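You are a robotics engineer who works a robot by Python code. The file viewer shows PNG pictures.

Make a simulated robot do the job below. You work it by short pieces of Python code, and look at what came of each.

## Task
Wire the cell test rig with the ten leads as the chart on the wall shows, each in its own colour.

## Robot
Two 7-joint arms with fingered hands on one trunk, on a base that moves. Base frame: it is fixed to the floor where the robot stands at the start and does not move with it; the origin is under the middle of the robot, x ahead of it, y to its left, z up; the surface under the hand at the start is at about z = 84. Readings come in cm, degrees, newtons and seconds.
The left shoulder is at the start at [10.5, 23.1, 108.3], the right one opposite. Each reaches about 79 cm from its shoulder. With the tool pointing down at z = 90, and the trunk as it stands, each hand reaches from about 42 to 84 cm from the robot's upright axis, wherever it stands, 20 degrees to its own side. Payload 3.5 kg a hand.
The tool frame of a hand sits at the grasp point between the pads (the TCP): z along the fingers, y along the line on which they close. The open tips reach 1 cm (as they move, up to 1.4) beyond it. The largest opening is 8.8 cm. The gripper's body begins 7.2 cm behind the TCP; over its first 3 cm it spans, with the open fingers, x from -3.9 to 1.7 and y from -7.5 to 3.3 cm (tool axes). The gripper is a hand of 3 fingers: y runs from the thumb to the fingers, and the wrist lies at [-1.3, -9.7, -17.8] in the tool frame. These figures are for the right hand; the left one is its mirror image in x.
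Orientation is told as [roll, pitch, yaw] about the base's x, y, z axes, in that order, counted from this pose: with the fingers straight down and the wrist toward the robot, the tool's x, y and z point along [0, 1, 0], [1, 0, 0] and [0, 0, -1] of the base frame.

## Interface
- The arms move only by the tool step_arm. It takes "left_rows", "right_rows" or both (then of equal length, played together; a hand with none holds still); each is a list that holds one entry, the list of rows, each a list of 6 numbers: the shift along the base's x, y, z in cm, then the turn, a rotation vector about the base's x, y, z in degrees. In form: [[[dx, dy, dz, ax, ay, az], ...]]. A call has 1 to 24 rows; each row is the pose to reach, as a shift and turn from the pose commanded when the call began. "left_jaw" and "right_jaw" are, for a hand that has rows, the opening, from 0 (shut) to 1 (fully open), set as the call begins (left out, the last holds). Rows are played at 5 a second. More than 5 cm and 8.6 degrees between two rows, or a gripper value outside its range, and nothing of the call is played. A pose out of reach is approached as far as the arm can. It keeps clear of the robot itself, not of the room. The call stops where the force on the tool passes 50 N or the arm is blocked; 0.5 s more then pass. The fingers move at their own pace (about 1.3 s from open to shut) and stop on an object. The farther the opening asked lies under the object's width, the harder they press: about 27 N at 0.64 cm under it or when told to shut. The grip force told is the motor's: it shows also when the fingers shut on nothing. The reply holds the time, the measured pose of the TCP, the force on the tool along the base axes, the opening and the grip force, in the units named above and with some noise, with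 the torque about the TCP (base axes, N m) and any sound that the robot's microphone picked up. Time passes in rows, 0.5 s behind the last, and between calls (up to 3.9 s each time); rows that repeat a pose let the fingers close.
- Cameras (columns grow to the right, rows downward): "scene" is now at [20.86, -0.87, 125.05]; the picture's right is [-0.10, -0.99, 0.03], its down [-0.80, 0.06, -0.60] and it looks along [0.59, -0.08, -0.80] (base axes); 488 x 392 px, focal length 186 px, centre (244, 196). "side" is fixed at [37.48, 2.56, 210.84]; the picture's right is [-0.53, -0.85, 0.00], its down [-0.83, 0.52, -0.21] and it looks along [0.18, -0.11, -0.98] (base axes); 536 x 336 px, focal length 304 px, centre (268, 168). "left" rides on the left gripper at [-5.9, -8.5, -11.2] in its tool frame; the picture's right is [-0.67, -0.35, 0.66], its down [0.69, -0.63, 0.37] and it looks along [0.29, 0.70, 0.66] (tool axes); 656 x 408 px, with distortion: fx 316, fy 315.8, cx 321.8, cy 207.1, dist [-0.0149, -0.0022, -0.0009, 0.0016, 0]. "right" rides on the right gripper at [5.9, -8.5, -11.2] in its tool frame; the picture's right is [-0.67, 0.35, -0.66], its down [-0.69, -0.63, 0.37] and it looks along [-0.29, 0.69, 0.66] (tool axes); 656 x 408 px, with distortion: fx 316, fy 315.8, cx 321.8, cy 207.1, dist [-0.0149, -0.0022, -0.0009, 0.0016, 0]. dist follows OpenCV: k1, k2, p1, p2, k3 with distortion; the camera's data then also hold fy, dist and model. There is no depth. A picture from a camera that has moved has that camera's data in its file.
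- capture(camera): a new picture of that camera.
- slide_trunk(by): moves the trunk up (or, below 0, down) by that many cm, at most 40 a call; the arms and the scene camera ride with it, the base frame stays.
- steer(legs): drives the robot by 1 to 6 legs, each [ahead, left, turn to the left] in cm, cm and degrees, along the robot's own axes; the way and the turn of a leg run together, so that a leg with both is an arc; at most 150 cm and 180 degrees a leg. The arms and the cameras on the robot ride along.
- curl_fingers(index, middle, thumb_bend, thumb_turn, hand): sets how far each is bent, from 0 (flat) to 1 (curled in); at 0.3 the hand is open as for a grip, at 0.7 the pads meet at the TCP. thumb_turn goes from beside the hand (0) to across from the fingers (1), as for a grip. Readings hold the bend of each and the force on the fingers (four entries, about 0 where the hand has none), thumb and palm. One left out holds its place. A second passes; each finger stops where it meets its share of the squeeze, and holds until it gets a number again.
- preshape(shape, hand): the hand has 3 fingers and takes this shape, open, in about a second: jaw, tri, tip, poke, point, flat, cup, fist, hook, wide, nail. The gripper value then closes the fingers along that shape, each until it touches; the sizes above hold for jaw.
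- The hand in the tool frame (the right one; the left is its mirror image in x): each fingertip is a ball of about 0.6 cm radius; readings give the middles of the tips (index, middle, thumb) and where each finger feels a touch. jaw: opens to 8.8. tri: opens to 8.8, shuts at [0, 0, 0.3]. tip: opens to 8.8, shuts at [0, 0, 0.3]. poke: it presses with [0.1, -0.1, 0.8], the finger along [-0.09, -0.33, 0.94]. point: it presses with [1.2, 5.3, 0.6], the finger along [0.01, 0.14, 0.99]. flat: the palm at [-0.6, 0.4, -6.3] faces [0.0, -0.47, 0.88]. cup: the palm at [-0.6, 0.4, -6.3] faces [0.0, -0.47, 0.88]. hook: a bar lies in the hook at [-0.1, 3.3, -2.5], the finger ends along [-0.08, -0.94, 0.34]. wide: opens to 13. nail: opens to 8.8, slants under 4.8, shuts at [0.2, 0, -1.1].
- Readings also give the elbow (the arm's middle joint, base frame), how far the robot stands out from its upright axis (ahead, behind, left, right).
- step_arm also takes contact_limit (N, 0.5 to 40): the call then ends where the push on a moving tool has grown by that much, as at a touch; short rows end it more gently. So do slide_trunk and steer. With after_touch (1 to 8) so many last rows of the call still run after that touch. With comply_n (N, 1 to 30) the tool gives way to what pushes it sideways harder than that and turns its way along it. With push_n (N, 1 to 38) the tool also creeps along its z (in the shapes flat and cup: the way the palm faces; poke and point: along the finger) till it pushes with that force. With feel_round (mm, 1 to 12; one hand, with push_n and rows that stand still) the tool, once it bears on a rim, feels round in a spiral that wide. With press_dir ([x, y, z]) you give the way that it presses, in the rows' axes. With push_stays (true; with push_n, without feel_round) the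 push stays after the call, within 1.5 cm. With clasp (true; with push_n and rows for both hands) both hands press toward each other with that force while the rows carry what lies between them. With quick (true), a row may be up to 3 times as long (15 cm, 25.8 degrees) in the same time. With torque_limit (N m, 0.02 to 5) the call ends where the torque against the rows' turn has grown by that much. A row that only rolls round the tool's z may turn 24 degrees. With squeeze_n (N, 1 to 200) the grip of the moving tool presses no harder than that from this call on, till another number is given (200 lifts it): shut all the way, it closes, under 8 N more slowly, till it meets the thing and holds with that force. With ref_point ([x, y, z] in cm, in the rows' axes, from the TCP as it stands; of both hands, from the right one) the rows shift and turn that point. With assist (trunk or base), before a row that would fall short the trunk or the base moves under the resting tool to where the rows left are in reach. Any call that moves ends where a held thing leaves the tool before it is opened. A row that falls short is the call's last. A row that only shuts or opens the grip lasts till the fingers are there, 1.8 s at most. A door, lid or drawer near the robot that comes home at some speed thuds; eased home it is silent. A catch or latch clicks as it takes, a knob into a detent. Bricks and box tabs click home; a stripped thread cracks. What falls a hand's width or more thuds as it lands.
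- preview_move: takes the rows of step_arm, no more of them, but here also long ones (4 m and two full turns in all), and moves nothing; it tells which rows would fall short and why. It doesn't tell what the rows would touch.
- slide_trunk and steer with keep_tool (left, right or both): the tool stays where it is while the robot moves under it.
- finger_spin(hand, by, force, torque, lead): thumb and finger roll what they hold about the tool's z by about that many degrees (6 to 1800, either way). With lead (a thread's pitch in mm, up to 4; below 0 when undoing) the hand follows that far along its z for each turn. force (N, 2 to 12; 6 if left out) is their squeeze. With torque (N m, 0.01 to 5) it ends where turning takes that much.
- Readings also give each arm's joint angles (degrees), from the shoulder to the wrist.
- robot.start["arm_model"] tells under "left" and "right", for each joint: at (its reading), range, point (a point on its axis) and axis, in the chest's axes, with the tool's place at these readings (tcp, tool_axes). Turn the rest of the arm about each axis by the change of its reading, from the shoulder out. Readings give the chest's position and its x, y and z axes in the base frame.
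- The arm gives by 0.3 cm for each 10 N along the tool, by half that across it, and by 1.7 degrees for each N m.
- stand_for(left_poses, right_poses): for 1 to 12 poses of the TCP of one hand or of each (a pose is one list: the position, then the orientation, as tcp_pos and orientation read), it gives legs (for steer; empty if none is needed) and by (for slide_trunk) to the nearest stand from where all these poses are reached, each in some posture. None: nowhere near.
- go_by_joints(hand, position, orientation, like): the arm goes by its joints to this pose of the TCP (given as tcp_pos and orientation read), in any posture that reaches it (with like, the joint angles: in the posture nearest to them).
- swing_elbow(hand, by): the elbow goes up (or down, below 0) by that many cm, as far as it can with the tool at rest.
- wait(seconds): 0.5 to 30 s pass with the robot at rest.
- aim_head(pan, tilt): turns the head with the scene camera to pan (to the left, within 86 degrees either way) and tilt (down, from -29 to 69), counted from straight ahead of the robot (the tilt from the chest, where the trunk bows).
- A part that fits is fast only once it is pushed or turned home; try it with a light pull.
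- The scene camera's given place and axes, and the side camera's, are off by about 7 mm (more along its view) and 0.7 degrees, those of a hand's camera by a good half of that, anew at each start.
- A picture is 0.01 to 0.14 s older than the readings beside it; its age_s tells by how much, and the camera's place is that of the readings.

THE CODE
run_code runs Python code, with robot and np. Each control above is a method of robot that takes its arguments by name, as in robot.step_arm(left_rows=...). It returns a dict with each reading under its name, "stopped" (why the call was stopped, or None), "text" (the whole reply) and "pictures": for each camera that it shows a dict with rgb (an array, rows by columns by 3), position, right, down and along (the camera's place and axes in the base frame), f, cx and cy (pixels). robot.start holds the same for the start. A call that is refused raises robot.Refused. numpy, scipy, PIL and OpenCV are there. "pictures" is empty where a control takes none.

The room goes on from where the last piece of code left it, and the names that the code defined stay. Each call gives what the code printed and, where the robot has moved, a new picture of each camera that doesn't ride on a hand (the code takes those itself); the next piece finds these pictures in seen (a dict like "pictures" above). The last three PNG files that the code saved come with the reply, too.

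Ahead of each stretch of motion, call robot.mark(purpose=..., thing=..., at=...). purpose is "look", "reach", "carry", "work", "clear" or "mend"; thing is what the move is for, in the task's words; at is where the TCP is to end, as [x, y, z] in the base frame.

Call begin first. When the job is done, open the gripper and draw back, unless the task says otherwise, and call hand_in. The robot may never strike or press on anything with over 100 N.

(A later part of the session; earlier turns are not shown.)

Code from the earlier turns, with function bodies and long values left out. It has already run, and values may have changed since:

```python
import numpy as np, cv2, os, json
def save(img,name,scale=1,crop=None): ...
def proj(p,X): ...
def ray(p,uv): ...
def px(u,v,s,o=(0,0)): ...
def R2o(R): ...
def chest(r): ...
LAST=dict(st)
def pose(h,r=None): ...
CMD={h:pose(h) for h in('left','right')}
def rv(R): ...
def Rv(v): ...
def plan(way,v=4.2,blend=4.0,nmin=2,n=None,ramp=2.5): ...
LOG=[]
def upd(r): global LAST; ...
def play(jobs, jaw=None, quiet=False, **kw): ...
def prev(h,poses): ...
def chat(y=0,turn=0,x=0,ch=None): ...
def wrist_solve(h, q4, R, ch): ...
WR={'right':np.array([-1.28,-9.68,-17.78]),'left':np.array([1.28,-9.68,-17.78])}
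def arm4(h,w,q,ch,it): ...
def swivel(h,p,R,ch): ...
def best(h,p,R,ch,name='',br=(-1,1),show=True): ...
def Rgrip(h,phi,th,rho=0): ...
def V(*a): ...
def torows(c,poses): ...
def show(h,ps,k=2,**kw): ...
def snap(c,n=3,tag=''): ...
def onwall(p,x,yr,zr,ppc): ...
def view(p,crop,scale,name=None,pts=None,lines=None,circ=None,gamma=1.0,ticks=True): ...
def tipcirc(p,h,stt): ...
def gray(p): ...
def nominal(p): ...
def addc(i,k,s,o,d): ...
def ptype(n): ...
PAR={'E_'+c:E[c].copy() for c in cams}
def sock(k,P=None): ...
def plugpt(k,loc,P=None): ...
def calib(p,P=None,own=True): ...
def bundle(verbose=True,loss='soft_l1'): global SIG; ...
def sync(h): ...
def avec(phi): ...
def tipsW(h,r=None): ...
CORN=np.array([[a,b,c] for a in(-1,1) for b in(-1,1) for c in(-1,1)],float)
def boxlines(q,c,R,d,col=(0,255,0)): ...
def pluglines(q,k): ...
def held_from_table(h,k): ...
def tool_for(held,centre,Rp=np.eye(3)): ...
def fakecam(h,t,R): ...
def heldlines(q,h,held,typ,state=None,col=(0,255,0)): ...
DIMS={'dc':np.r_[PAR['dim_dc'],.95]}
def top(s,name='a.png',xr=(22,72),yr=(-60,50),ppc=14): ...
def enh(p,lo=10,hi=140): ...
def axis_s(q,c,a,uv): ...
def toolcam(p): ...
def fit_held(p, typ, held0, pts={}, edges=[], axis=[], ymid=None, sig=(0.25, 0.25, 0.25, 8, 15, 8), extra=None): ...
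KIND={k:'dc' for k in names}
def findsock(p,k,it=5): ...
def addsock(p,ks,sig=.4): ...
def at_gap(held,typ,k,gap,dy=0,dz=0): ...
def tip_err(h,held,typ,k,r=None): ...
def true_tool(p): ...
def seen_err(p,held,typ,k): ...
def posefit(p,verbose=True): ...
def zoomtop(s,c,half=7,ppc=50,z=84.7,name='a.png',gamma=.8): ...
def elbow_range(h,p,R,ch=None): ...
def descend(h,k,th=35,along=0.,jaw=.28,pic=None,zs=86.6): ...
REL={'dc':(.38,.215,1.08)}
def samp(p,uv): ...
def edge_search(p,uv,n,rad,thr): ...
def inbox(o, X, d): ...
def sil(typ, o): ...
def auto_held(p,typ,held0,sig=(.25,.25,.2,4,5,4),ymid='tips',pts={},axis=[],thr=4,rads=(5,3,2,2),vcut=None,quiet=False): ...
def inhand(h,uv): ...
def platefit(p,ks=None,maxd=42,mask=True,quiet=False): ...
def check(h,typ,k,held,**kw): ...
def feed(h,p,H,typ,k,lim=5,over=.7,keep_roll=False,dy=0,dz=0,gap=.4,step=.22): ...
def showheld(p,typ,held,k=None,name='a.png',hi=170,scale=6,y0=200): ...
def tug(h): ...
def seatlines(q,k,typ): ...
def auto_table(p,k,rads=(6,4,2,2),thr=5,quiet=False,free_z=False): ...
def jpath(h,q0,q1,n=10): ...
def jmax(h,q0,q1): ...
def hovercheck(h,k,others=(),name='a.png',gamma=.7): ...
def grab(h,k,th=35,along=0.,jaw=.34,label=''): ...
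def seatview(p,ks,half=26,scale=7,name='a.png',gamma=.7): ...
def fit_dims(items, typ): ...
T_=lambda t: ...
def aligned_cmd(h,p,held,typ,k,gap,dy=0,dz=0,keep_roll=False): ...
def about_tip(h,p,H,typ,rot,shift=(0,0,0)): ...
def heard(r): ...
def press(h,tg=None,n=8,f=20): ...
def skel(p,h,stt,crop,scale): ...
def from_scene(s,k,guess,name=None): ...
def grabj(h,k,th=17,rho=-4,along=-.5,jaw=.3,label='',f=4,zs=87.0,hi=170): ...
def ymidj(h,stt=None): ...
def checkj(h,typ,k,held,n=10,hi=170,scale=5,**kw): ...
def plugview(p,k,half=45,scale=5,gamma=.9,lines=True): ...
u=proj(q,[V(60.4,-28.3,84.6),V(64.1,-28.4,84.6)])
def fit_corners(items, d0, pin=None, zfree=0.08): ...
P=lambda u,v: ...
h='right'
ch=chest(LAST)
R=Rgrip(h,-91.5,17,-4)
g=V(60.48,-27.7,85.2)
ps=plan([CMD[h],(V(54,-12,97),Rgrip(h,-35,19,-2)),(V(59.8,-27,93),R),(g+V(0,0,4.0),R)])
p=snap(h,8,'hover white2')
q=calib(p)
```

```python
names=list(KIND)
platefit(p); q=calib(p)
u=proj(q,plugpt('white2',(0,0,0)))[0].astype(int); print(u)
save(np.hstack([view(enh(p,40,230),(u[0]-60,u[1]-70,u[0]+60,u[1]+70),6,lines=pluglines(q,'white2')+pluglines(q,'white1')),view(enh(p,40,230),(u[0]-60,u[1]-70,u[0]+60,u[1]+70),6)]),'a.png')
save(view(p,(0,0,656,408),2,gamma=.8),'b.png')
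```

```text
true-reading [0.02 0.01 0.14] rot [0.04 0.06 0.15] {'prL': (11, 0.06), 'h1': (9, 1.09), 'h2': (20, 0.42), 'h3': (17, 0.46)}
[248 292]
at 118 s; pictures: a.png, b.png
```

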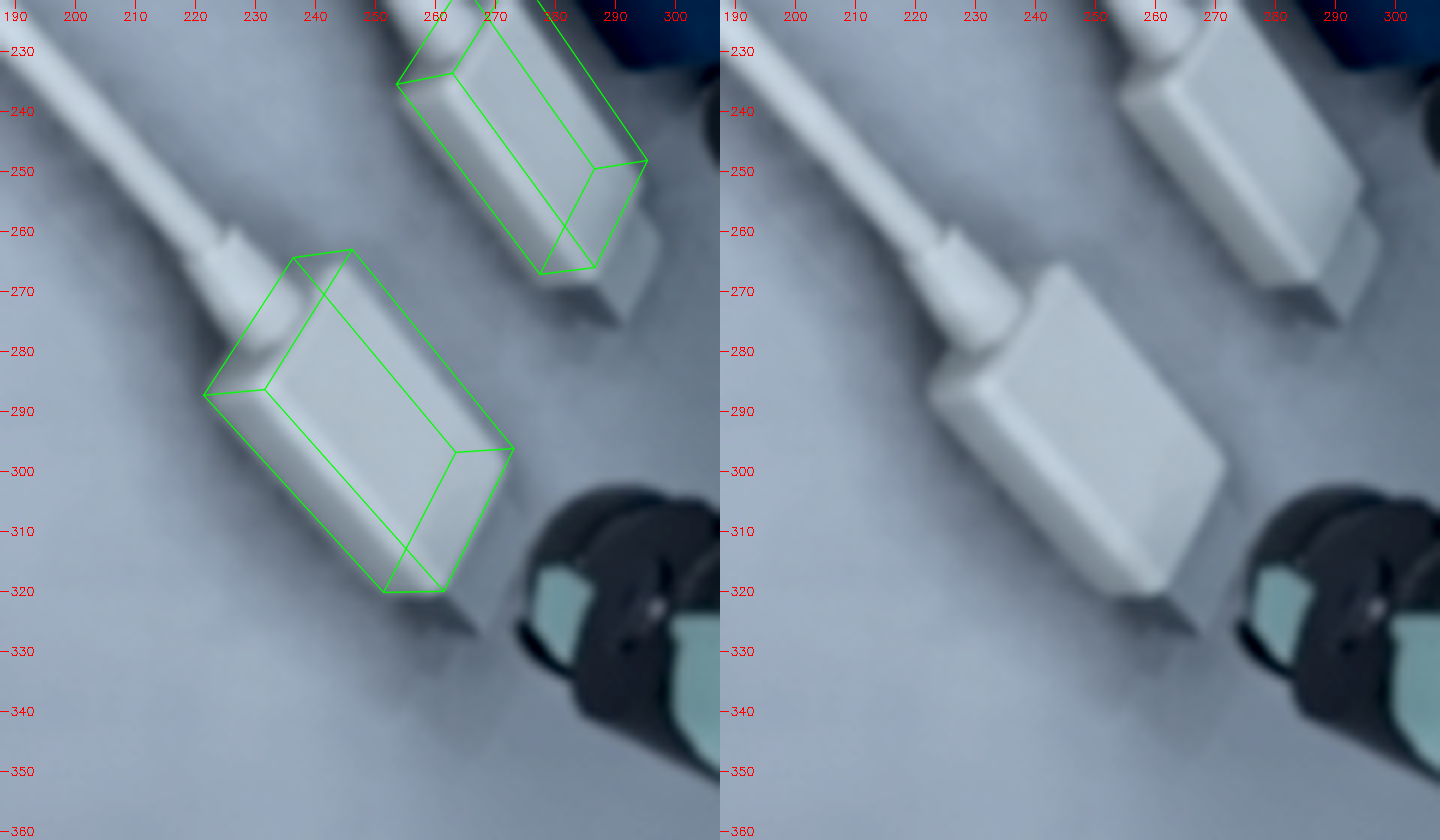

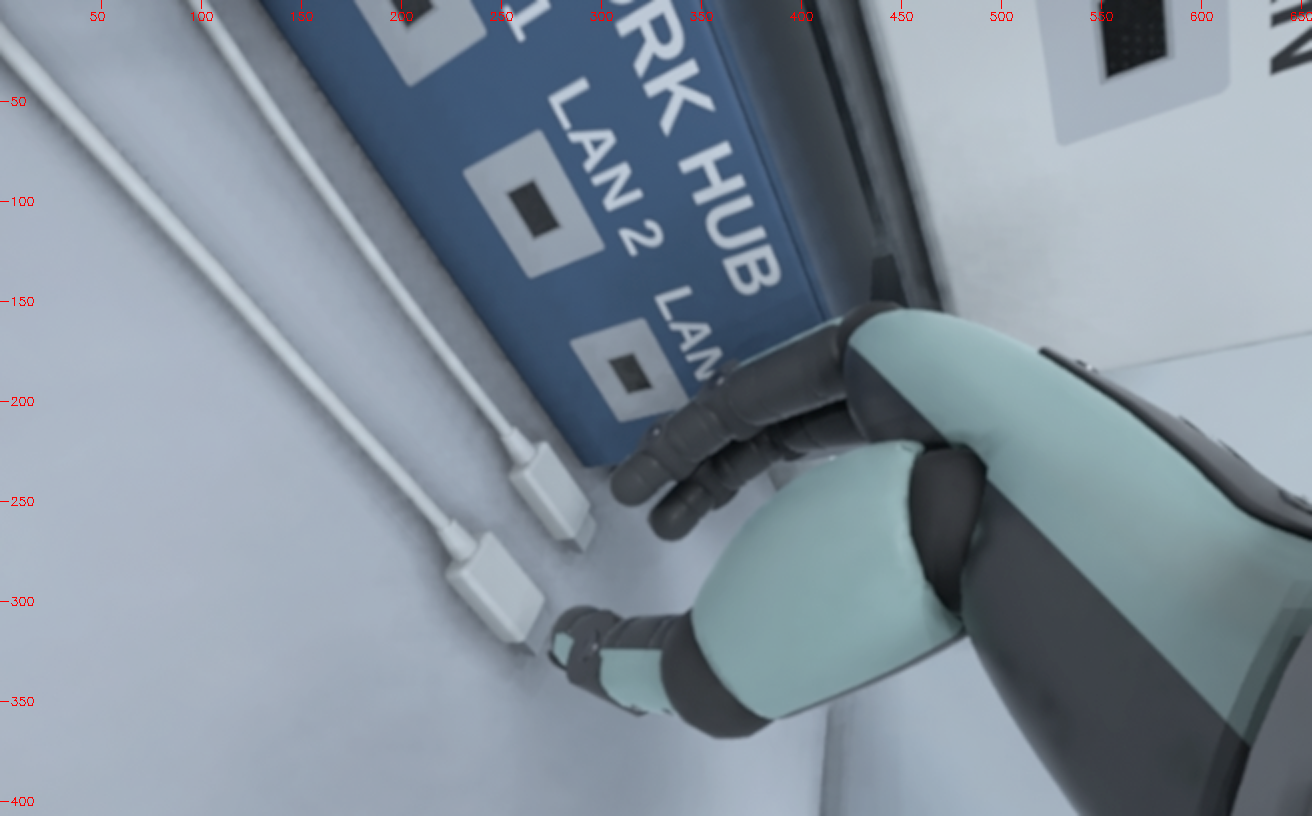

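```python
addsock(p,['h2','h3'])
Q=lambda u,v:px(u-720,v,6,(188,222))
xx=fit_corners([(T_('hover C1'),(60.4,-28.3,-90),dict(brt=P(527,160),bru=P(443,143),blt=P(620,277),flt=P(390,692),frt=P(272,592),fru=P(190,553)),dict(frt=P(185,745),flt=P(275,810),fru=P(135,725),flu=P(235,830))),
 (p,(60.48,-28.39,-91.5),dict(brt=Q(985,385),bru=Q(927,392),blt=Q(1062,258),flt=Q(1230,465),frt=Q(1163,596),fru=Q(1105,596)),dict(frt=Q(1200,636)))],[2.8,1.5,.8,.9,1.2,.45])
auto_table(p,'white2',rads=(3,2,2))
```

```text
h2 [-0. -0.] ; h3 [0.01 0.  ] ; 
dims [2.86 1.5  0.68 0.88 1.22 0.3 ] +- [0.03 0.04 0.04 0.03 0.07 0.06]
[array([ 60.5 , -28.38, -91.61]), array([ 60.44, -28.43, -92.56])]
res [ 0.6  0.1  0.4 -0.6 -0.6 -0.2 -0.3  0.3  1.1  0.1 -0.1  1.1 -0.9 -0.1 -0.3  1.3  0.2  0.4 -0.2 -2.6 -0.1 -0.4  0.5  0.1  0.1  1.1 -0.  -0.4 -0.6 -0.5 -0.3
  0.1 -0.1  0.1  0.5  0.1 -0.1  0.1 -0.4]
white2 [ 60.44 -28.39 -90.91] change [-0.04 -0.    0.59] n 66 med 0.68
at 118 s; pictures: none, as the robot has not moved
```

```python
DIMS['usb']=V(2.86,1.54,.72,.87); PAR['dim_usb']=DIMS['usb'][:3].copy()
PAR['pl_white2']=V(60.45,-28.41,-91.6)
print(CMD[h][0],pose(h)[0]); sync(h)
p,H=grabj(h,'white2',th=16.5,rho=-4,along=-.6,jaw=.33,label='white USB lead, near plug',f=5,hi=230)
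print(tipsW(h)[:,2])
```

```text
[ 60.48 -27.7   89.2 ] [ 60.22 -27.4   89.26]
right tcp [60.55, -27.85, 85.17] [-16.4, -3.9, -1.6] F [0.2, 0.3, -0.7] M [0.02, -0.01, 0.01] w 2.91 g 0.1 ff [0.1, 0.0, 0.0, 0.0, 0.0, 0.0]
   q [98.5, 87.5, -101.7, 100.2, 65.8, -52.8, 69.4] elbow [25.12, -34.16, 113.27] tips [[0.5, 2.04, 0.4], [-1.0, 1.98, 0.33], [0.0, -2.12, 0.25]]
   stopped: stopped in row 10 (right hand): the force on the tool changed by as much as was asked; the commanded pose now lies on the row's line, as far along as the tool got | clock: 120.9 | right joints allow a turn about the tool's z of: [80.0, -20.0] | stopped in row 10 (right hand): the force on the tool changed by as much as was asked; the commanded pose now lies on the row's line, as far along as the tool got
aim [ 60.55 -27.81] tips z [84.79 85.27 84.79]
right tcp [60.54, -27.85, 85.17] [-16.6, -4.1, -1.7] F [-1.1, -0.7, 5.8] M [-0.08, 0.01, -0.01] w 0.83 g 27.4 ff [17.0, 11.6, 0.0, 0.0, 27.1, 0.0]
   q [98.3, 87.3, -101.7, 100.0, 65.4, -52.7, 69.6] elbow [25.34, -34.06, 113.68] tips [[0.38, 0.88, 0.28], [-0.8, 0.78, 0.21], [-0.05, -1.27, 0.14]]
   stopped: None | clock: 122.9 | right joints allow a turn about the tool's z of: [80.0, -20.0]
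[[0.38, 0.67, 0.3], [-0.76, 0.6, 0.65], [-0.12, -1.08, 0.17]]
held change [ 0.1  -0.14 -0.15 -1.53  0.22  0.58] +- [0.06 0.06 0.06 1.76 1.56 1.59] tip sd [0.1 0.1] n 27 med res 0.82
tips in plug [[-0.94, 1.12, 0.46], [0.17, 0.97, 0.85], [-0.59, -1.05, 0.5]]
[84.86 85.25 84.96]
at 123 s; pictures: scene, side, a.png
```

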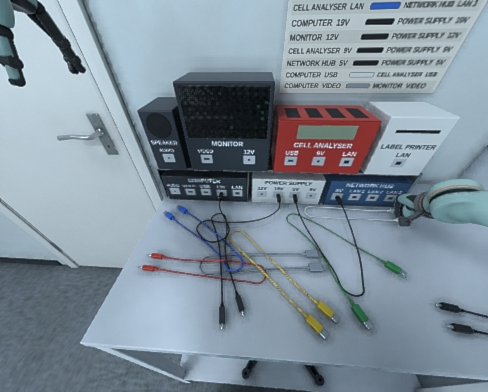

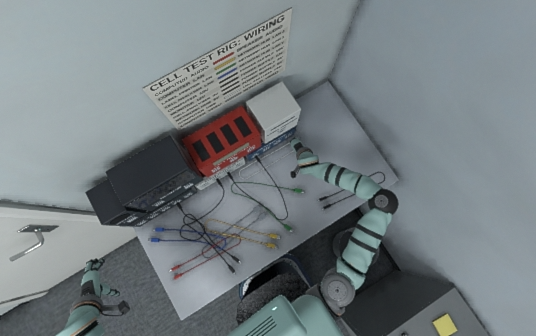

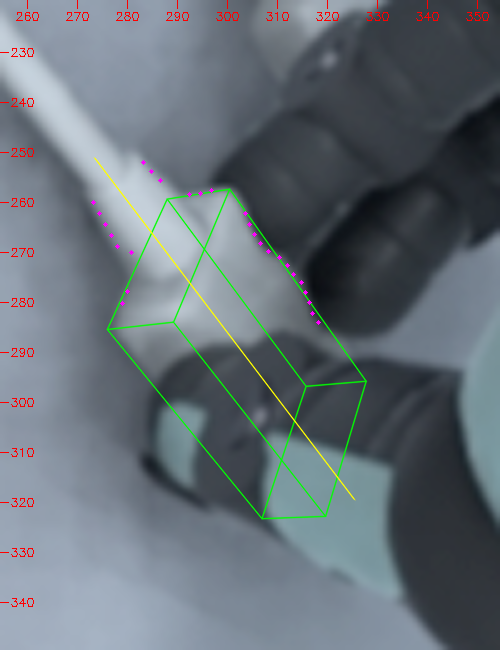

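```python
H0=held_from_table(h,'white2'); Hw=H
robot.mark(purpose='carry',thing='white USB lead to COMPUTER USB',at=[62.5,31.7,88.5])
c=CMD[h]
ps=plan([c,(c[0]+V(0,0,4),c[1]),(V(53,-22,100),Rgrip(h,-70,16.5,-4))],v=3.5)
r=play({h:ps}); print(r.get('right_touch'))
p=snap(h,8,'lifted white2'); s=snap('scene',4)
save(np.hstack([showheld(p,'usb',H0,hi=230,scale=6,name=None,y0=225),view(enh(p,10,230),(255,225,355,350),6)]),'a.png'); top(s,'b.png')
```

```text
right tcp [53.05, -22.15, 99.8] [-16.5, -4.0, 19.8] F [-0.4, 0.4, 0.3] M [0.01, 0.01, -0.02] w 0.75 g 27.3 ff [18.4, 6.8, 0.1, 0.0, 24.8, 0.1]
   q [112.8, 105.9, -91.2, 119.3, 94.8, -62.1, 38.3] elbow [16.33, -36.65, 117.17] tips [[0.46, 0.92, 0.27], [-0.81, 0.77, 0.37], [0.09, -1.33, 0.21]]
   stopped: None | clock: 125.0 | right joints allow a turn about the tool's z of: [90.0, -90.0]
[[0.48, 0.6, 0.24], [-0.56, 0.58, 0.91], [0.11, -0.97, 0.23]]
at 125 s; pictures: scene, side, a.png, b.png
```

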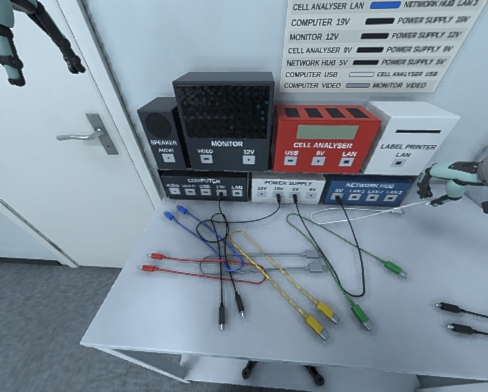

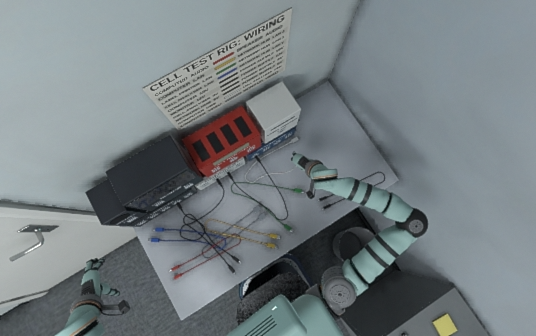

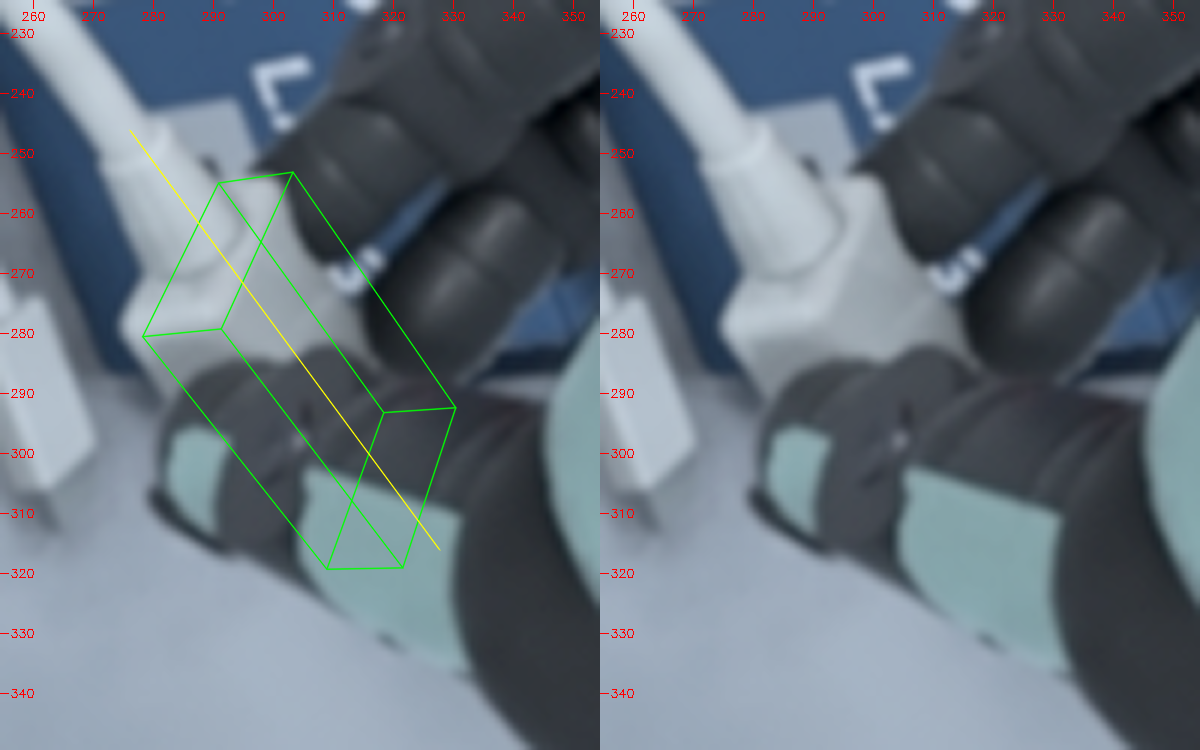

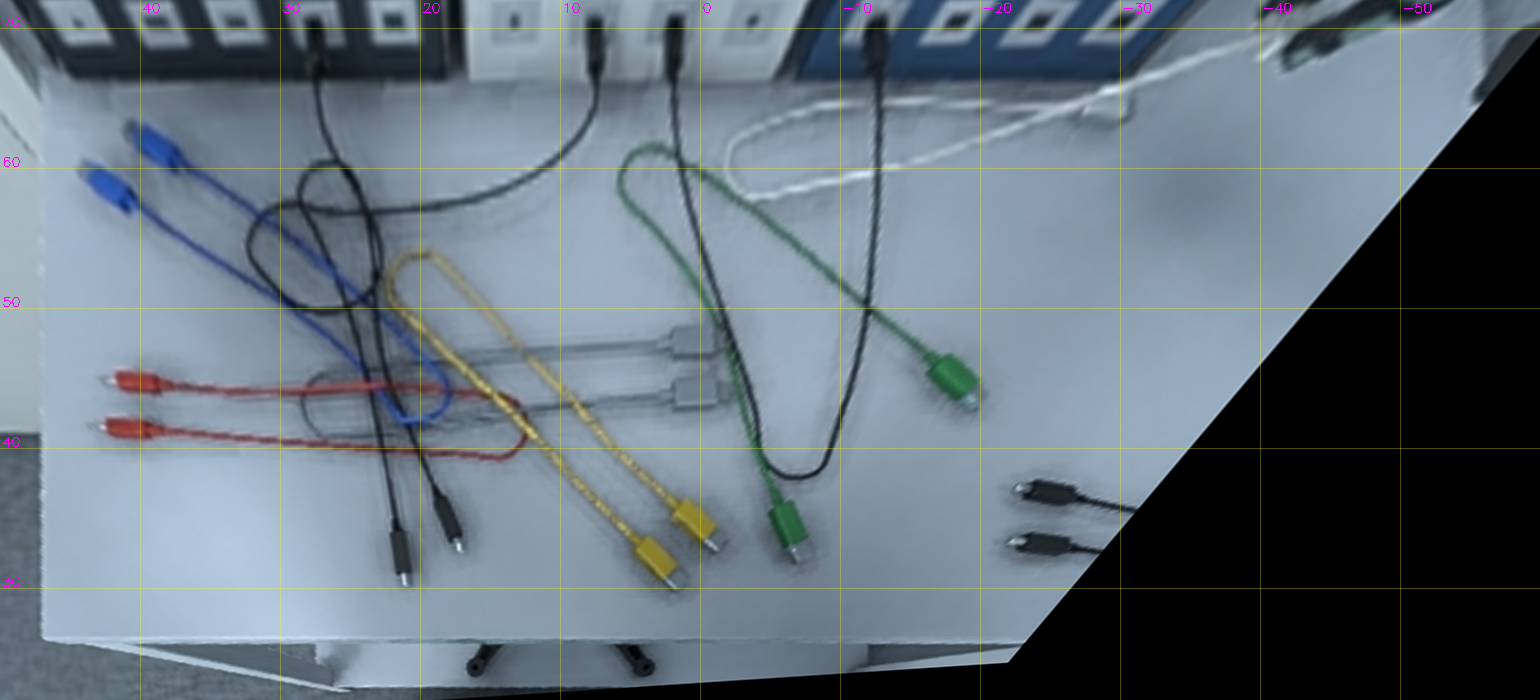

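```python
Q=lambda u,v:px(u-600,v,6,(255,225))
H1=fit_held(p,'usb',H0,pts=dict(bru=Q(716,324),brt=Q(812,328),blt=Q(884,174)),edges=[('0ru',Q(765,400))],axis=[(-2.51,Q(732,146))],ymid=ymidj(h),sig=(.3,.3,.3,10,15,8))
H1=auto_held(p,'usb',H1,sig=(.1,.1,.1,3,3,3),rads=(3,2,2),ymid=ymidj(h))
print('turn from table pose',rv(H0[1].T@H1[1]),'touch in plug',((np.array(LAST['right_touch'])-H1[0])@H1[1]).round(2).tolist())
save(showheld(p,'usb',H1,hi=230,scale=8,name=None,y0=235),'a.png')
```

```text
change (a,l,u,roll,pitch down,yaw) [-0.17 -0.15 -0.12  0.13  4.47 -1.31] +- [0.08 0.07 0.08 2.11 2.27 1.99] tip sd [0.12 0.15] res [ 0.9  1.3 -1.9 -0.  -1.  -0.3 -0.5  1.2 -0.5  0.1 -0.6 -0.5 -0.4  0.   0.3 -0.2]
held change [ 0.01 -0.02 -0.07 -1.29 -0.79  0.62] +- [0.05 0.05 0.05 2.11 1.79 1.8 ] tip sd [0.1 0.1] n 25 med res 0.36
turn from table pose [-1.14  3.69 -0.64] touch in plug [[-0.83, 0.85, 0.42], [0.38, 0.87, 0.16], [-0.46, -0.72, 0.42]]
at 125 s; pictures: a.png
```

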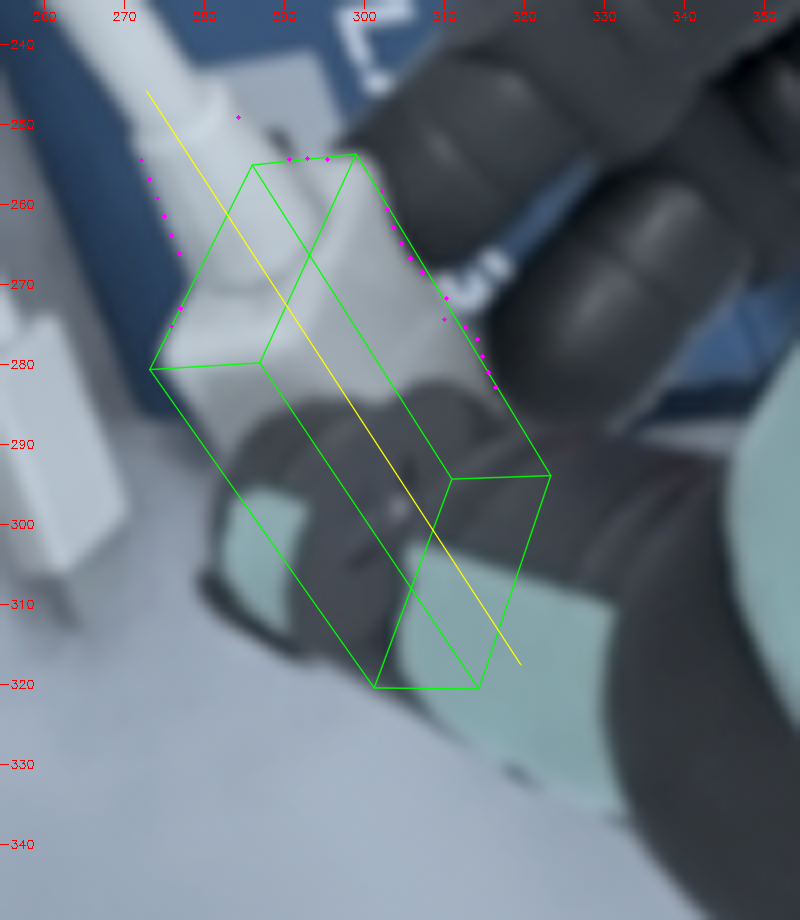

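```python
import time,itertools
from scipy.ndimage import distance_transform_edt, gaussian_filter
NRM=np.array([n for n in itertools.product((-1,0,1),repeat=3) if any(n)],float); NK=np.abs(NRM).sum(1)
MAIN=np.where(NK==1)[0]
def castbox(o,D,half,c=0.,cen=None):
    N=NRM if c>0 else NRM[MAIN]; k=np.abs(N).sum(1); d=np.abs(N)@half-c*np.where(k==1,0,np.where(k==2,1,2.0))
    oo=o if cen is None else o-cen
    den=D@N.T; t=(d-N@oo)/np.where(np.abs(den)<1e-9,1e-9,den)
    tin=np.where(den<0,t,-1e9); f=tin.argmax(1); tn=tin.max(1); tf=np.where(den>0,t,1e9).min(1)
    return np.where(tn<tf,tn,np.inf),f
def castcone(o,D,x0,x1,r0,r1):
    # along -x from x0 (r0) to x1 (r1)
    k=(r1-r0)/(x1-x0); ro=r0+k*(o[0]-x0); rd=k*D[:,0]
    A=D[:,1]**2+D[:,2]**2-rd**2; B=o[1]*D[:,1]+o[2]*D[:,2]-ro*rd; C=o[1]**2+o[2]**2-ro**2; dis=B*B-A*C
    t=(-B-np.sqrt(np.maximum(dis,0)))/A; x=o[0]+t*D[:,0]; t=np.where((dis>0)&(x<=x0)&(x>=x1),t,np.inf)
    tc=(x1-o[0])/D[:,0]; Pc=o+tc[:,None]*D; tc=np.where((Pc[:,1]**2+Pc[:,2]**2<r1*r1)&(o[0]<x1),tc,np.inf)
    return t,tc
class RF:
    # shape S: L,W,H,chamfer,r0,r1,Lr,pinL,pinW,pinH,rc
    def __init__(s,p,q,c,R,S,mask=None,ss=4,pad=9,sig=1.0,cab=.45):
        s.p,s.q,s.ss,s.sig,s.cab=p,q,ss,sig,cab; Hh,Ww=p['rgb'].shape[:2]
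        X=np.r_[CORN*S[:3]/2,[[-S[0]/2-S[6]-cab,0,0],[S[0]/2+S[7],S[8]/2,0],[S[0]/2+S[7],-S[8]/2,0]]]; uv=proj(q,c+X@R.T)
        s.x0,s.y0=np.maximum(uv.min(0)-pad,0).astype(int); s.x1,s.y1=np.minimum(uv.max(0)+pad,[Ww,Hh]).astype(int)
        full=np.zeros((Hh,Ww),bool) if mask is None else mask
        ok=~full[s.y0:s.y1,s.x0:s.x1]; ys,xs=np.where(ok); s.y1=min(s.y1,s.y0+ys.max()+4)
        s.ok=~full[s.y0:s.y1,s.x0:s.x1]; s.im=p['rgb'][s.y0:s.y1,s.x0:s.x1].astype(np.float32); s.h,s.w=s.im.shape[:2]
        U,W_=np.meshgrid(s.x0-.5+(np.arange(s.w*ss)+.5)/ss,s.y0-.5+(np.arange(s.h*ss)+.5)/ss); jit=np.random.RandomState(0).uniform(-.5,.5,(U.size,2))/ss
        s.D=ray(q,np.c_[U.ravel(),W_.ravel()]+jit).astype(np.float32); s.o=q['position']
    def feats(s,c,R,S):
        o=R.T@(s.o-c); D=s.D@R.astype(np.float32); n=len(D)
        tb,fb=castbox(o,D,S[:3]/2,S[3]); tp,fp=castbox(o,D,V(S[7]/2,S[8]/2,S[9]/2),0,V(S[0]/2+S[7]/2,0,0))
        xe=-S[0]/2-S[6]; tk,tc=castcone(o,D,-S[0]/2,xe,S[4],S[5]); tw,_=castcone(o,D,xe,xe-6,S[10],S[10]*.9999)
        T=np.c_[tb,tp,tk,tc,tw]; w=T.argmin(1); t=T.min(1); hit=np.isfinite(t); X=o+np.where(hit,t,0)[:,None]*D; F={}
        for f in np.where(NRM@o>-.15*np.linalg.norm(o))[0]:
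            m=hit&(w==0)&(fb==f); F['b%d'%f]=m
            if NK[f]<=2:
                for a in np.where(NRM[f]==0)[0]: F['b%dg%d'%(f,a)]=m*X[:,a]/S[a]*2
        for f in np.where(NRM[MAIN]@o>0)[0]: F['p%d'%f]=hit&(w==1)&(fp==f)
        an=np.arctan2(X[:,2],X[:,1])-np.arctan2(o[2],o[1])
        for j,nm in((2,'k'),(4,'w')):
            m=hit&(w==j); F[nm]=m; F[nm+'g1']=m*np.sin(an); F[nm+'g2']=m*(np.cos(an)-.7)*2
        F['kg3']=(hit&(w==2))*(X[:,0]-xe-S[6]/2); F['c']=hit&(w==3); F['cov']=hit; F['far']=hit&(w==4)&(X[:,0]<xe-s.cab)
        if hasattr(s,'keys'): F={k:F.get(k,np.zeros(n)) for k in s.keys}
        ks=list(F); A=np.stack([F[k].astype(np.float32) for k in ks],1).reshape(s.h,s.ss,s.w,s.ss,-1).mean((1,3))
        A=gaussian_filter(A,(s.sig,s.sig,0),mode='nearest'); s.keys=ks; return A
    def setbg(s,c,R,S):
        A=s.feats(c,R,S); cov=A[...,-2]>.5; dout=distance_transform_edt(~cov); out=(dout>=3)&s.ok
        idx=distance_transform_edt(~out,return_distances=False,return_indices=True); s.bg=gaussian_filter(s.im[idx[0],idx[1]],(.7,.7,0))
        s.use=s.ok&(dout<2.9)&(distance_transform_edt(A[...,-1]<.3)>3); s.wt=np.ones(s.use.sum())
    def resid(s,c,R,S,keep=False):
        A=s.feats(c,R,S); M=A[s.use][:,:-2]; cov=A[s.use][:,-2:-1]; y=s.im[s.use]-(1-cov)*s.bg[s.use]
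        lam=np.array([.6 if 'g' in k else .01 for k in s.keys[:-2]]); mu=np.median(s.im[s.use][cov[:,0]>.9],0); pri=np.array([0*mu if 'g' in k else mu for k in s.keys[:-2]])
        Mw=M*s.wt[:,None]; co=np.linalg.solve(Mw.T@M+np.diag(lam),Mw.T@y+lam[:,None]*pri); r=y-M@co
        if keep: s.model=s.im.copy(); s.model[s.use]-=r; s.r=r
        return r
    def pic(s,scale=6):
        e=np.zeros_like(s.im)+128; e[s.use]+=s.r*4; lo,hi=np.percentile(s.im,[1,99]); f=lambda a:np.clip((a-lo)/(hi-lo),0,1)**.8*255
        return cv2.resize(np.clip(np.hstack([f(s.im),f(s.model),e]),0,255).astype(np.uint8),None,fx=scale,fy=scale,interpolation=cv2.INTER_CUBIC)
def rfit(rfs,unpack,x0,step,prior,iters=8,scale=5.,corr_=3.,verbose=False):
    # unpack(x)-> list of (c,R,S); prior(x)-> residuals
    x=np.array(x0,float); step=np.array(step,float)
    for it in range(iters):
        st=unpack(x); r0=[]
        for rf,a in zip(rfs,st):
            if it<iters-2: rf.setbg(*a)
            r=rf.resid(*a); rf.wt=1/(1+(r**2).mean(1)/(scale*(2 if it<2 else 1))**2); r0.append((rf.resid(*a)*np.sqrt(rf.wt)[:,None]).ravel()/scale/corr_)
        p0=np.atleast_1d(prior(x)); J=[]
        for j in range(len(x)):
            d=np.zeros(len(x)); d[j]=step[j]; col=[]
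            for rf,a,b,a0,r_ in zip(rfs,unpack(x+d),unpack(x-d),st,r0):
                if all(np.array_equal(m,n) for m,n in zip(a,a0)): col.append(0*r_)
                else: col.append(((rf.resid(*a)-rf.resid(*b))*np.sqrt(rf.wt)[:,None]).ravel()/scale/corr_/2)
            J.append(np.r_[np.concatenate(col),(np.atleast_1d(prior(x+d))-np.atleast_1d(prior(x-d)))/2]/step[j])
        J=np.array(J).T; rr=np.r_[np.concatenate(r0),p0]; dx=-np.linalg.lstsq(J,rr,rcond=None)[0]; dx*=1.4 if it<iters-2 else 1; dx/=max(1,np.abs(dx/step).max()/6); x+=dx
        if verbose: print(it,round(float(rr@rr),1),x)
    for rf,a in zip(rfs,unpack(x)): rf.resid(*a,keep=True)
    return x,np.linalg.inv(J.T@J)
SHP={'usb':V(2.9,1.6,.75,.08,.38,.25,1.08,.87,1.2,.42,.17)}
def fit_shape(items,typ,iters=8,sig=1.0,fix=()):
    S0=SHP[typ].copy(); sp=V(.2,.2,.2,.04,.08,.06,.15,.2,.2,.2,.05)
    for j in fix: sp[j]=.002
    def un(x):
        S=x[:11]; return [(V(e[0],e[1],PAR['zt'][0]+S[2]/2+e[3]),Rv([0,0,e[2]])@Rv([e[4],e[5],0]),S) for e in x[11:].reshape(-1,6)]
    x0=np.r_[S0,np.concatenate([np.r_[it[1],0,0,0] for it in items])]
    rfs=[RF(it[0],calib(it[0]),*a,mask=it[2] if len(it)>2 else None,sig=sig,ss=3) for it,a in zip(items,un(x0))]
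    pr=lambda x:(x-x0)/np.r_[sp,np.tile([.5,.5,8,.08,.7,.7],len(items))]
    x,C=rfit(rfs,un,x0,np.r_[[.03,.03,.03,.015,.015,.015,.03,.03,.03,.03,.015],np.tile([.02,.02,1,.02,1.5,1],len(items))],pr,iters)
    print('shape',x[:11].round(3).tolist(),'\n +-',np.sqrt(np.diag(C))[:11]); print(x[11:].reshape(-1,6),[round(float(np.sqrt((rf.r**2).mean())),1) for rf in rfs])
    ims=[rf.pic(5) for rf in rfs]; w=max(i.shape[1] for i in ims); save(np.vstack([np.pad(i,((0,4),(0,w-i.shape[1]),(0,0))) for i in ims]),'a.png'); return x
t0=time.time()
ph=T_('hover white2'); m1=np.zeros((408,656),bool); m1[300:,273:]=True
pc=T_('hover C1'); m2=np.zeros((408,656),bool); m2[:303,:]=True
xs=fit_shape([(ph,V(60.45,-28.41,-91.6),m1),(pc,V(60.5,-28.38,-91.6),m2)],'usb',iters=6); print(time.time()-t0)
```

```text
shape [3.012, 1.609, 0.785, 0.11, 0.385, 0.265, 0.991, 0.842, 1.268, 0.309, 0.209] 
 +- [0.01 0.01 0.01 0.   0.01 0.01 0.02 0.01 0.02 0.01 0.01]
[[ 60.44 -28.38 -91.93  -0.02   0.04  -0.33]
 [ 60.44 -28.4  -92.48  -0.    -0.52  -0.03]] [3.4, 4.5]
52.7009596824646
at 125 s; pictures: a.png
```

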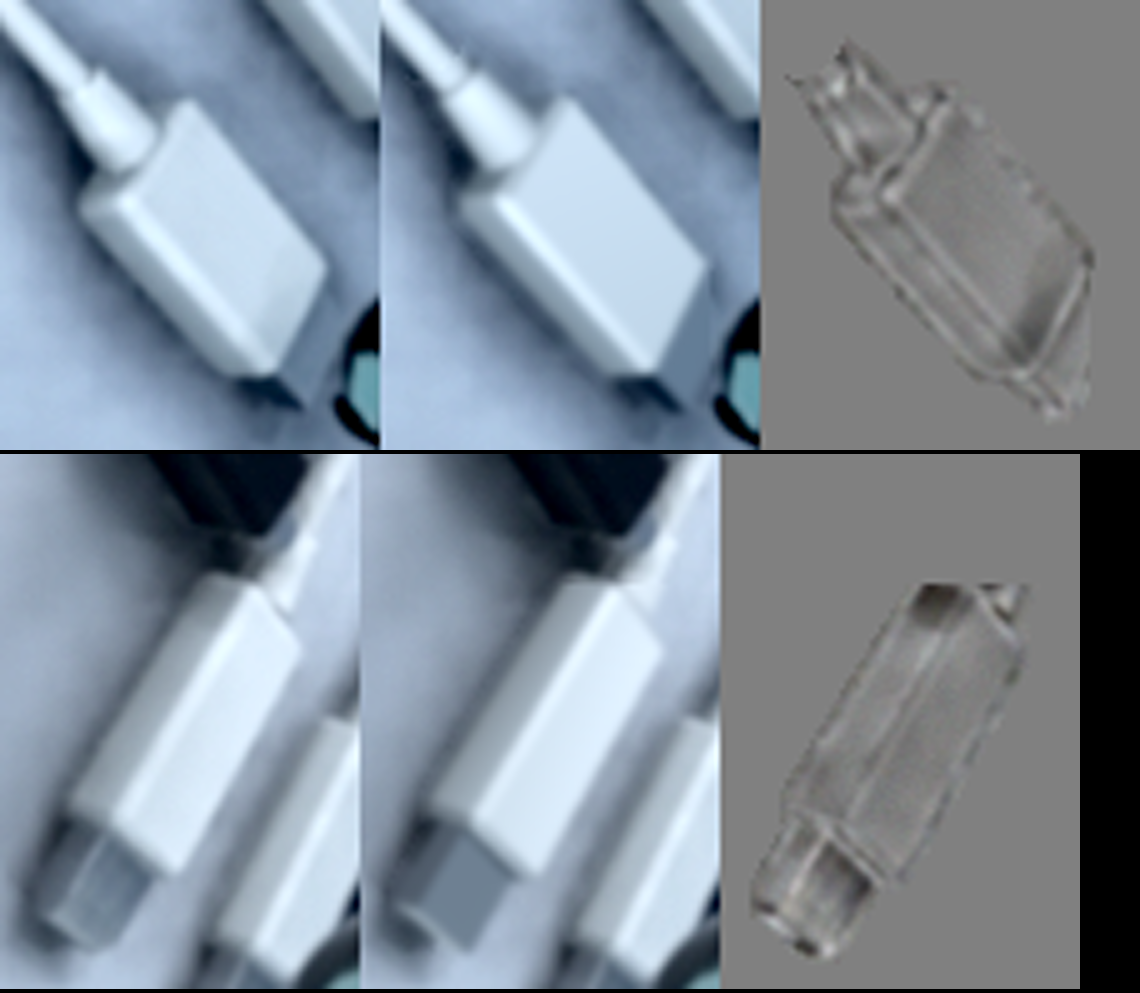

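```python
def setshape(typ,S):
    SHP[typ]=V(*S); DIMS[typ]=V(S[0],S[1],S[2],S[7]); PAR['dim_'+typ]=DIMS[typ][:3].copy(); REL[typ]=(S[4],S[5],S[6])
setshape('usb',[3.0,1.6,.79,.11,.385,.265,1.0,.84,1.25,.36,.2])
pT=T_('lifted white2'); TPL=pT['rgb'][293:335,281:338].astype(np.float32)
TPOLY=np.array([px(u,v,8,(255,235)) for u,v in [(200,590),(213,560),(215,510),(235,450),(270,412),(320,398),(370,402),(410,384),(460,382),(500,412),(560,425),(620,432),(700,445),(900,445),(900,1200),(600,900),(400,720),(260,660)]])
def thumbmask(p,grow=2.5,verbose=False):
    im=p['rgb'].astype(np.float32); left=p['cam']=='left'
    if left: im=im[:,::-1].copy()
    M=np.zeros(TPL.shape[:2],np.uint8); cv2.fillPoly(M,[(TPOLY-[281,293]).round().astype(np.int32)],1); M=cv2.erode(M,np.ones((5,5),np.uint8),borderValue=1)
    ox=12 if left else 0; best_=None
    sub=im[270:365,260+ox:362+ox]; T=TPL[M>0]; T=T-T.mean(); T/=np.linalg.norm(T); sc=np.zeros((sub.shape[0]-42+1,sub.shape[1]-57+1))
    for i in range(sc.shape[0]):
        for j in range(sc.shape[1]):
            w=sub[i:i+42,j:j+57][M>0]; w=w-w.mean(); sc[i,j]=(w*T).sum()/np.linalg.norm(w)
    i,j=np.unravel_index(sc.argmax(),sc.shape); sh=np.array([260+ox+j-281,270+i-293])
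    if verbose: print('thumb shift',sh,round(sc.max(),2))
    m=np.zeros(im.shape[:2],np.uint8); cv2.fillPoly(m,[(TPOLY+sh).round().astype(np.int32)],1); m=distance_transform_edt(m==0)<=grow
    return m[:,::-1] if left else m
def held_r(p,typ,H0,sig=(.3,.25,.25,6,10,5),iters=8,name='a.png',ymid=True,mask=None,scale=5.,cab=.3):
    h=p['cam']; q=toolcam(p); S=SHP[typ]; m=thumbmask(p,verbose=True)
    if mask is not None: m=m|mask
    un=lambda x:[(H0[0]+H0[1]@x[:3],H0[1]@Rv(x[3:]),S)]; rf=RF(p,q,*un(np.zeros(6))[0],mask=m,pad=12,cab=cab)
    tc=p['state'].get(h+'_touch'); tp=np.array(p['state'][h+'_fingertips']); ym=ymidj(h,p['state']) if p['state'][h+'_shape']=='jaw' else (tp[0]+tp[2])/2
    def pr(x):
        c,R,_=un(x)[0]; return np.r_[x/np.array(sig),[R[:,1]@(ym-c)/.1] if ymid else []]
    x,C=rfit([rf],un,np.zeros(6),[.02,.02,.02,1.2,.8,.8],pr,iters,scale=scale); c,R,_=un(x)[0]
    L=S[0]/2+S[7]; G=np.zeros((2,6)); G[0,1]=G[1,2]=1; G[0,5]=np.radians(L); G[1,4]=-np.radians(L)
    print('held change',x,'+-',np.sqrt(np.diag(C)),'tip sd',np.sqrt(np.diag(G@C@G.T)),'rms',round(float(np.sqrt((rf.r**2).mean())),1))
    print('  tips in plug',((tp-c)@R).round(2).tolist(),'touch',None if not tc else [None if t_ is None or len(t_)==0 else ((np.array(t_)-c)@R).round(2).tolist() for t_ in tc])
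    if name: save(rf.pic(6),name)
    return c,R
t0=time.time()
PAR['pl_white2']=V(60.44,-28.39,-92.1)
pcl=T_('closed white2'); t,R=pose(h,pcl['state']); H0=(R.T@(plugpt('white2',(0,0,0))-t),R.T@Rv([0,0,-92.1]))
Ha=held_r(pcl,'usb',H0,name='b.png')
Hb=held_r(pT,'usb',H1); print('vs table',rv(H0[1].T@Hb[1]),(Hb[0]-H0[0])@H0[1],time.time()-t0)
```

```text
thumb shift [3 4] 0.97
held change [ 0.09 -0.25  0.04 -7.84 -7.1  -5.49] +- [0.03 0.03 0.03 0.86 0.58 0.54] tip sd [0.03 0.03] rms 8.1
  tips in plug [[-0.99, 1.09, 0.49], [0.17, 1.03, 0.73], [-0.41, -1.02, 0.24]] touch [[-0.97, 0.89, 0.42], [0.21, 0.95, 0.26], [-0.35, -0.82, 0.26]]
thumb shift [0 0] 1.0
held change [ 0.03  0.03 -0.04  0.32  1.7  -0.51] +- [0.02 0.03 0.02 0.49 0.43 0.46] tip sd [0.04 0.03] rms 8.2
  tips in plug [[-0.85, 1.14, 0.44], [0.37, 0.99, 0.81], [-0.47, -1.11, 0.45]] touch [[-0.87, 0.81, 0.44], [0.34, 0.85, 0.21], [-0.49, -0.75, 0.45]]
vs table [-0.86  5.38 -0.68] [-0.12 -0.13 -0.26] 88.53807735443115
at 125 s; pictures: b.png, a.png
```

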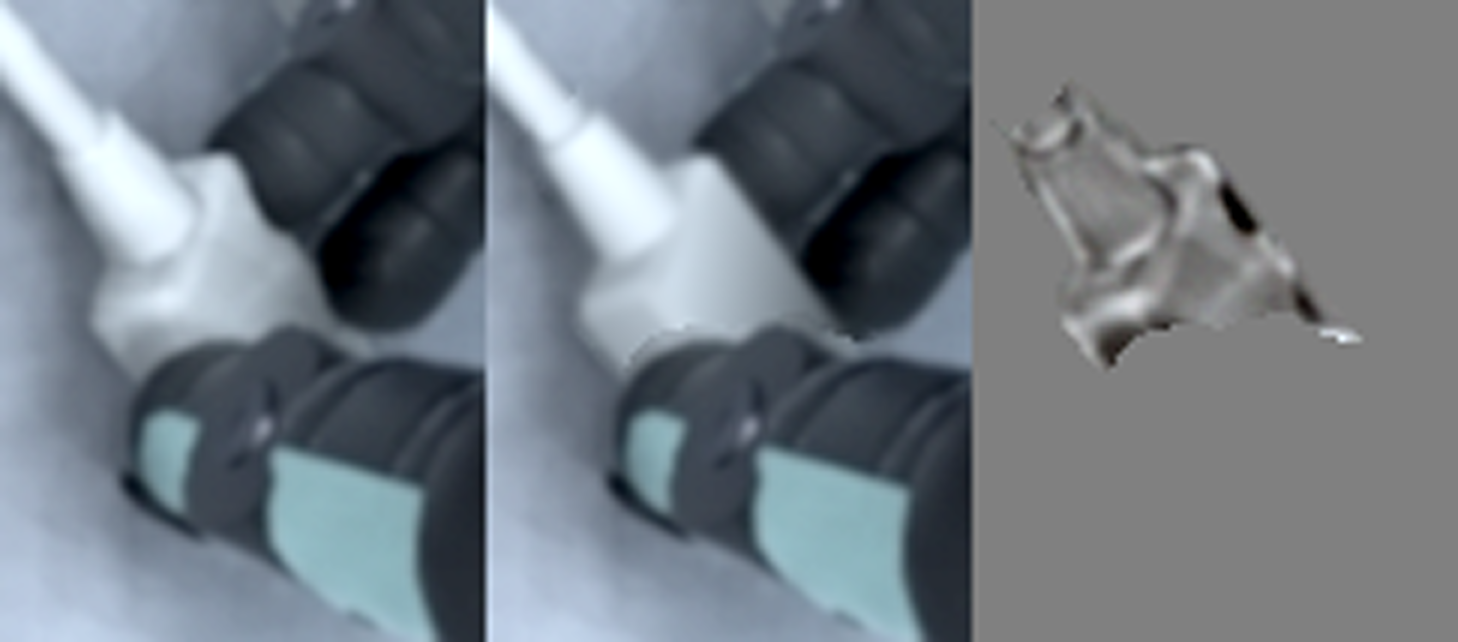

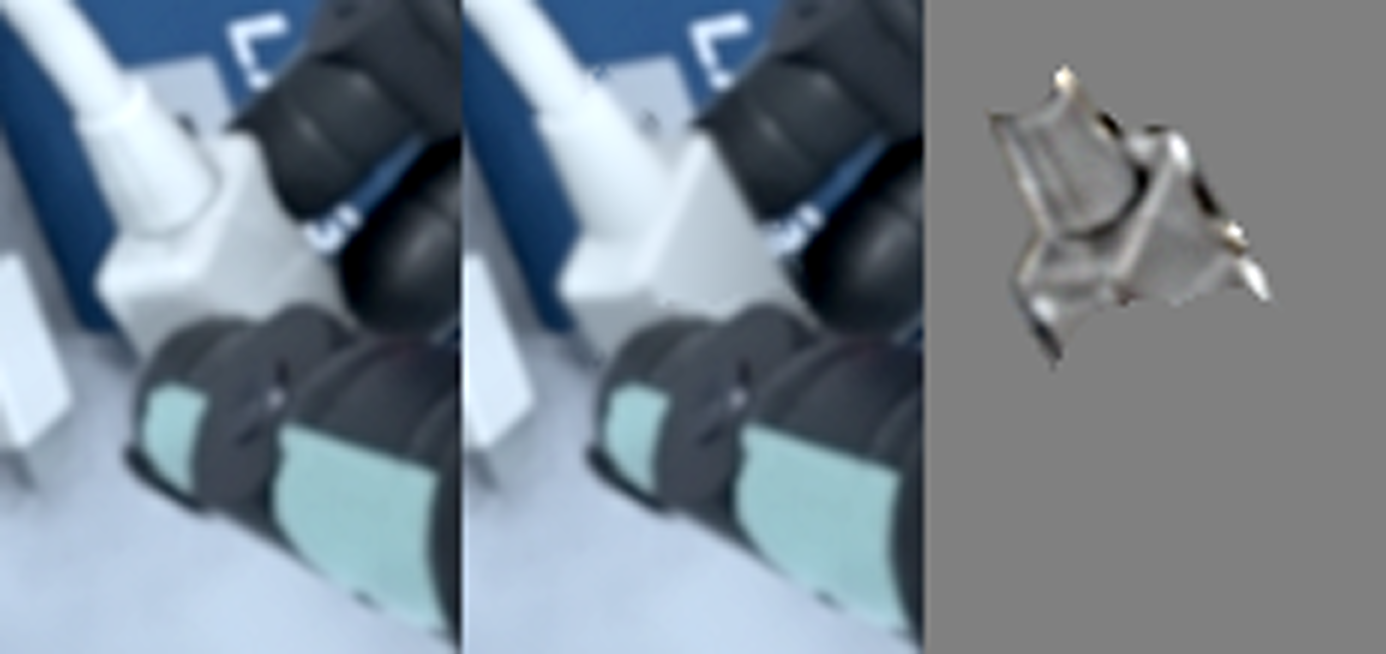

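```python
Hw=Hb
tg=at_gap(Hw,'usb','cU',1.0); print(tg[0],R2o(tg[1]),'wrist',tg[0]+tg[1]@WR[h])
way=[CMD[h],(V(45,-5,106),Rgrip(h,-48,18,-4)),(V(41,20,103),Rgrip(h,-15,20,-4)),(V(49,31.5,97),tg[1])]
ps=plan(way,v=3.8,blend=6); show(h,ps,3); prev(h,ps)
```

```text
[62.35 31.8  88.89] [-22.01  -4.87  91.5 ] wrist [ 57.17  20.58 104.97]
[ 52.7 -21.3 100.2] [104. 105. -81. 120.  96. -64.  39.] 0.0 el [ 17. -37. 117.] wr [ 41. -22. 117.]
[ 48.9 -13.2 103.1] [ 98. 102. -63. 130. 103. -72.  43.] 0.0 el [ 18. -36. 117.] wr [ 37. -15. 120.]
[ 44.8  -3.6 105.7] [102.  91. -54. 136. 110. -83.  52.] 0.0 el [ 24. -34. 117.] wr [ 34.  -8. 122.]
[ 43.1   7.  104.6] [107.  71. -57. 135. 104. -84.  57.] 0.0 el [ 32. -28. 117.] wr [ 33.   0. 121.]
[ 41.4  17.6 103.3] [110.  51. -61. 128.  98. -82.  55.] 0.0 el [ 38. -19. 116.] wr [ 33.   9. 120.]
[45.6 26.7 99.5] [104.  34. -62. 109.  90. -75.  33.] 0.0 el [ 41. -12. 111.] wr [ 39.  16. 116.]
[49.  31.5 97. ] [ 99.  24. -60.  94.  89. -70.  14.] 0.0 el [ 41.  -8. 107.] wr [ 44.  20. 113.]
19 rows; max step 3.7 4.7 4.7
every row is in reach
right fingertips at the last pose, as now bent (base frame): [[48.7, 32.4, 96.3], [49.9, 32.3, 96.8], [49.1, 30.2, 96.4]]
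at 125 s; pictures: scene, side
```

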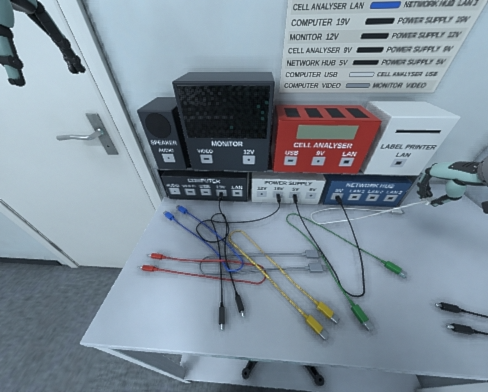

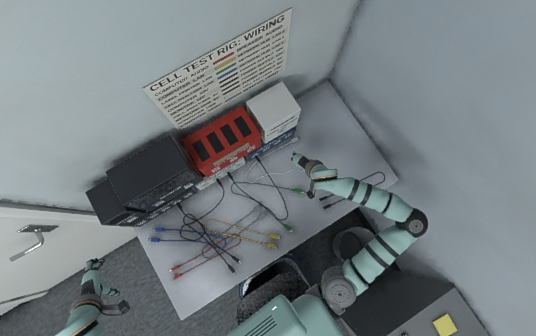

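```python
way=[CMD[h],(V(47,-5,105),Rgrip(h,-46,18,-4)),(V(43.5,20,101),Rgrip(h,-13,20,-4)),(V(50,31.5,96),tg[1])]
ps=plan(way,v=3.8,blend=6)
r=play({h:ps}); print(r.get('right_touch'))
p=snap(h,8,'mid white2'); s=snap('scene',6); sd=snap('side',6)
save(np.hstack([showheld(p,'usb',Hw,hi=230,scale=6,name=None,y0=225),view(enh(p,10,230),(255,225,355,350),6)]),'a.png'); top(s,'b.png'); top(sd,'c.png')
```

```text
right tcp [50.12, 31.51, 95.71] [-21.7, -4.6, 91.5] F [-0.8, 0.2, -0.4] M [-0.01, 0.0, -0.02] w 0.76 g 26.8 ff [17.6, 7.5, 0.0, 0.0, 24.6, 0.1]
   q [114.1, 29.7, -81.2, 93.2, 93.2, -47.7, 12.1] elbow [39.86, -8.12, 114.63] tips [[0.46, 0.92, 0.27], [-0.81, 0.77, 0.37], [0.02, -1.37, 0.28]]
   stopped: None | clock: 129.5 | right joints allow a turn about the tool's z of: [110.0, -80.0]
[[0.48, 0.6, 0.34], [-1.07, 0.6, 0.9], [-0.01, -0.89, 0.15]]
at 132 s; pictures: scene, side, a.png, b.png, c.png
```

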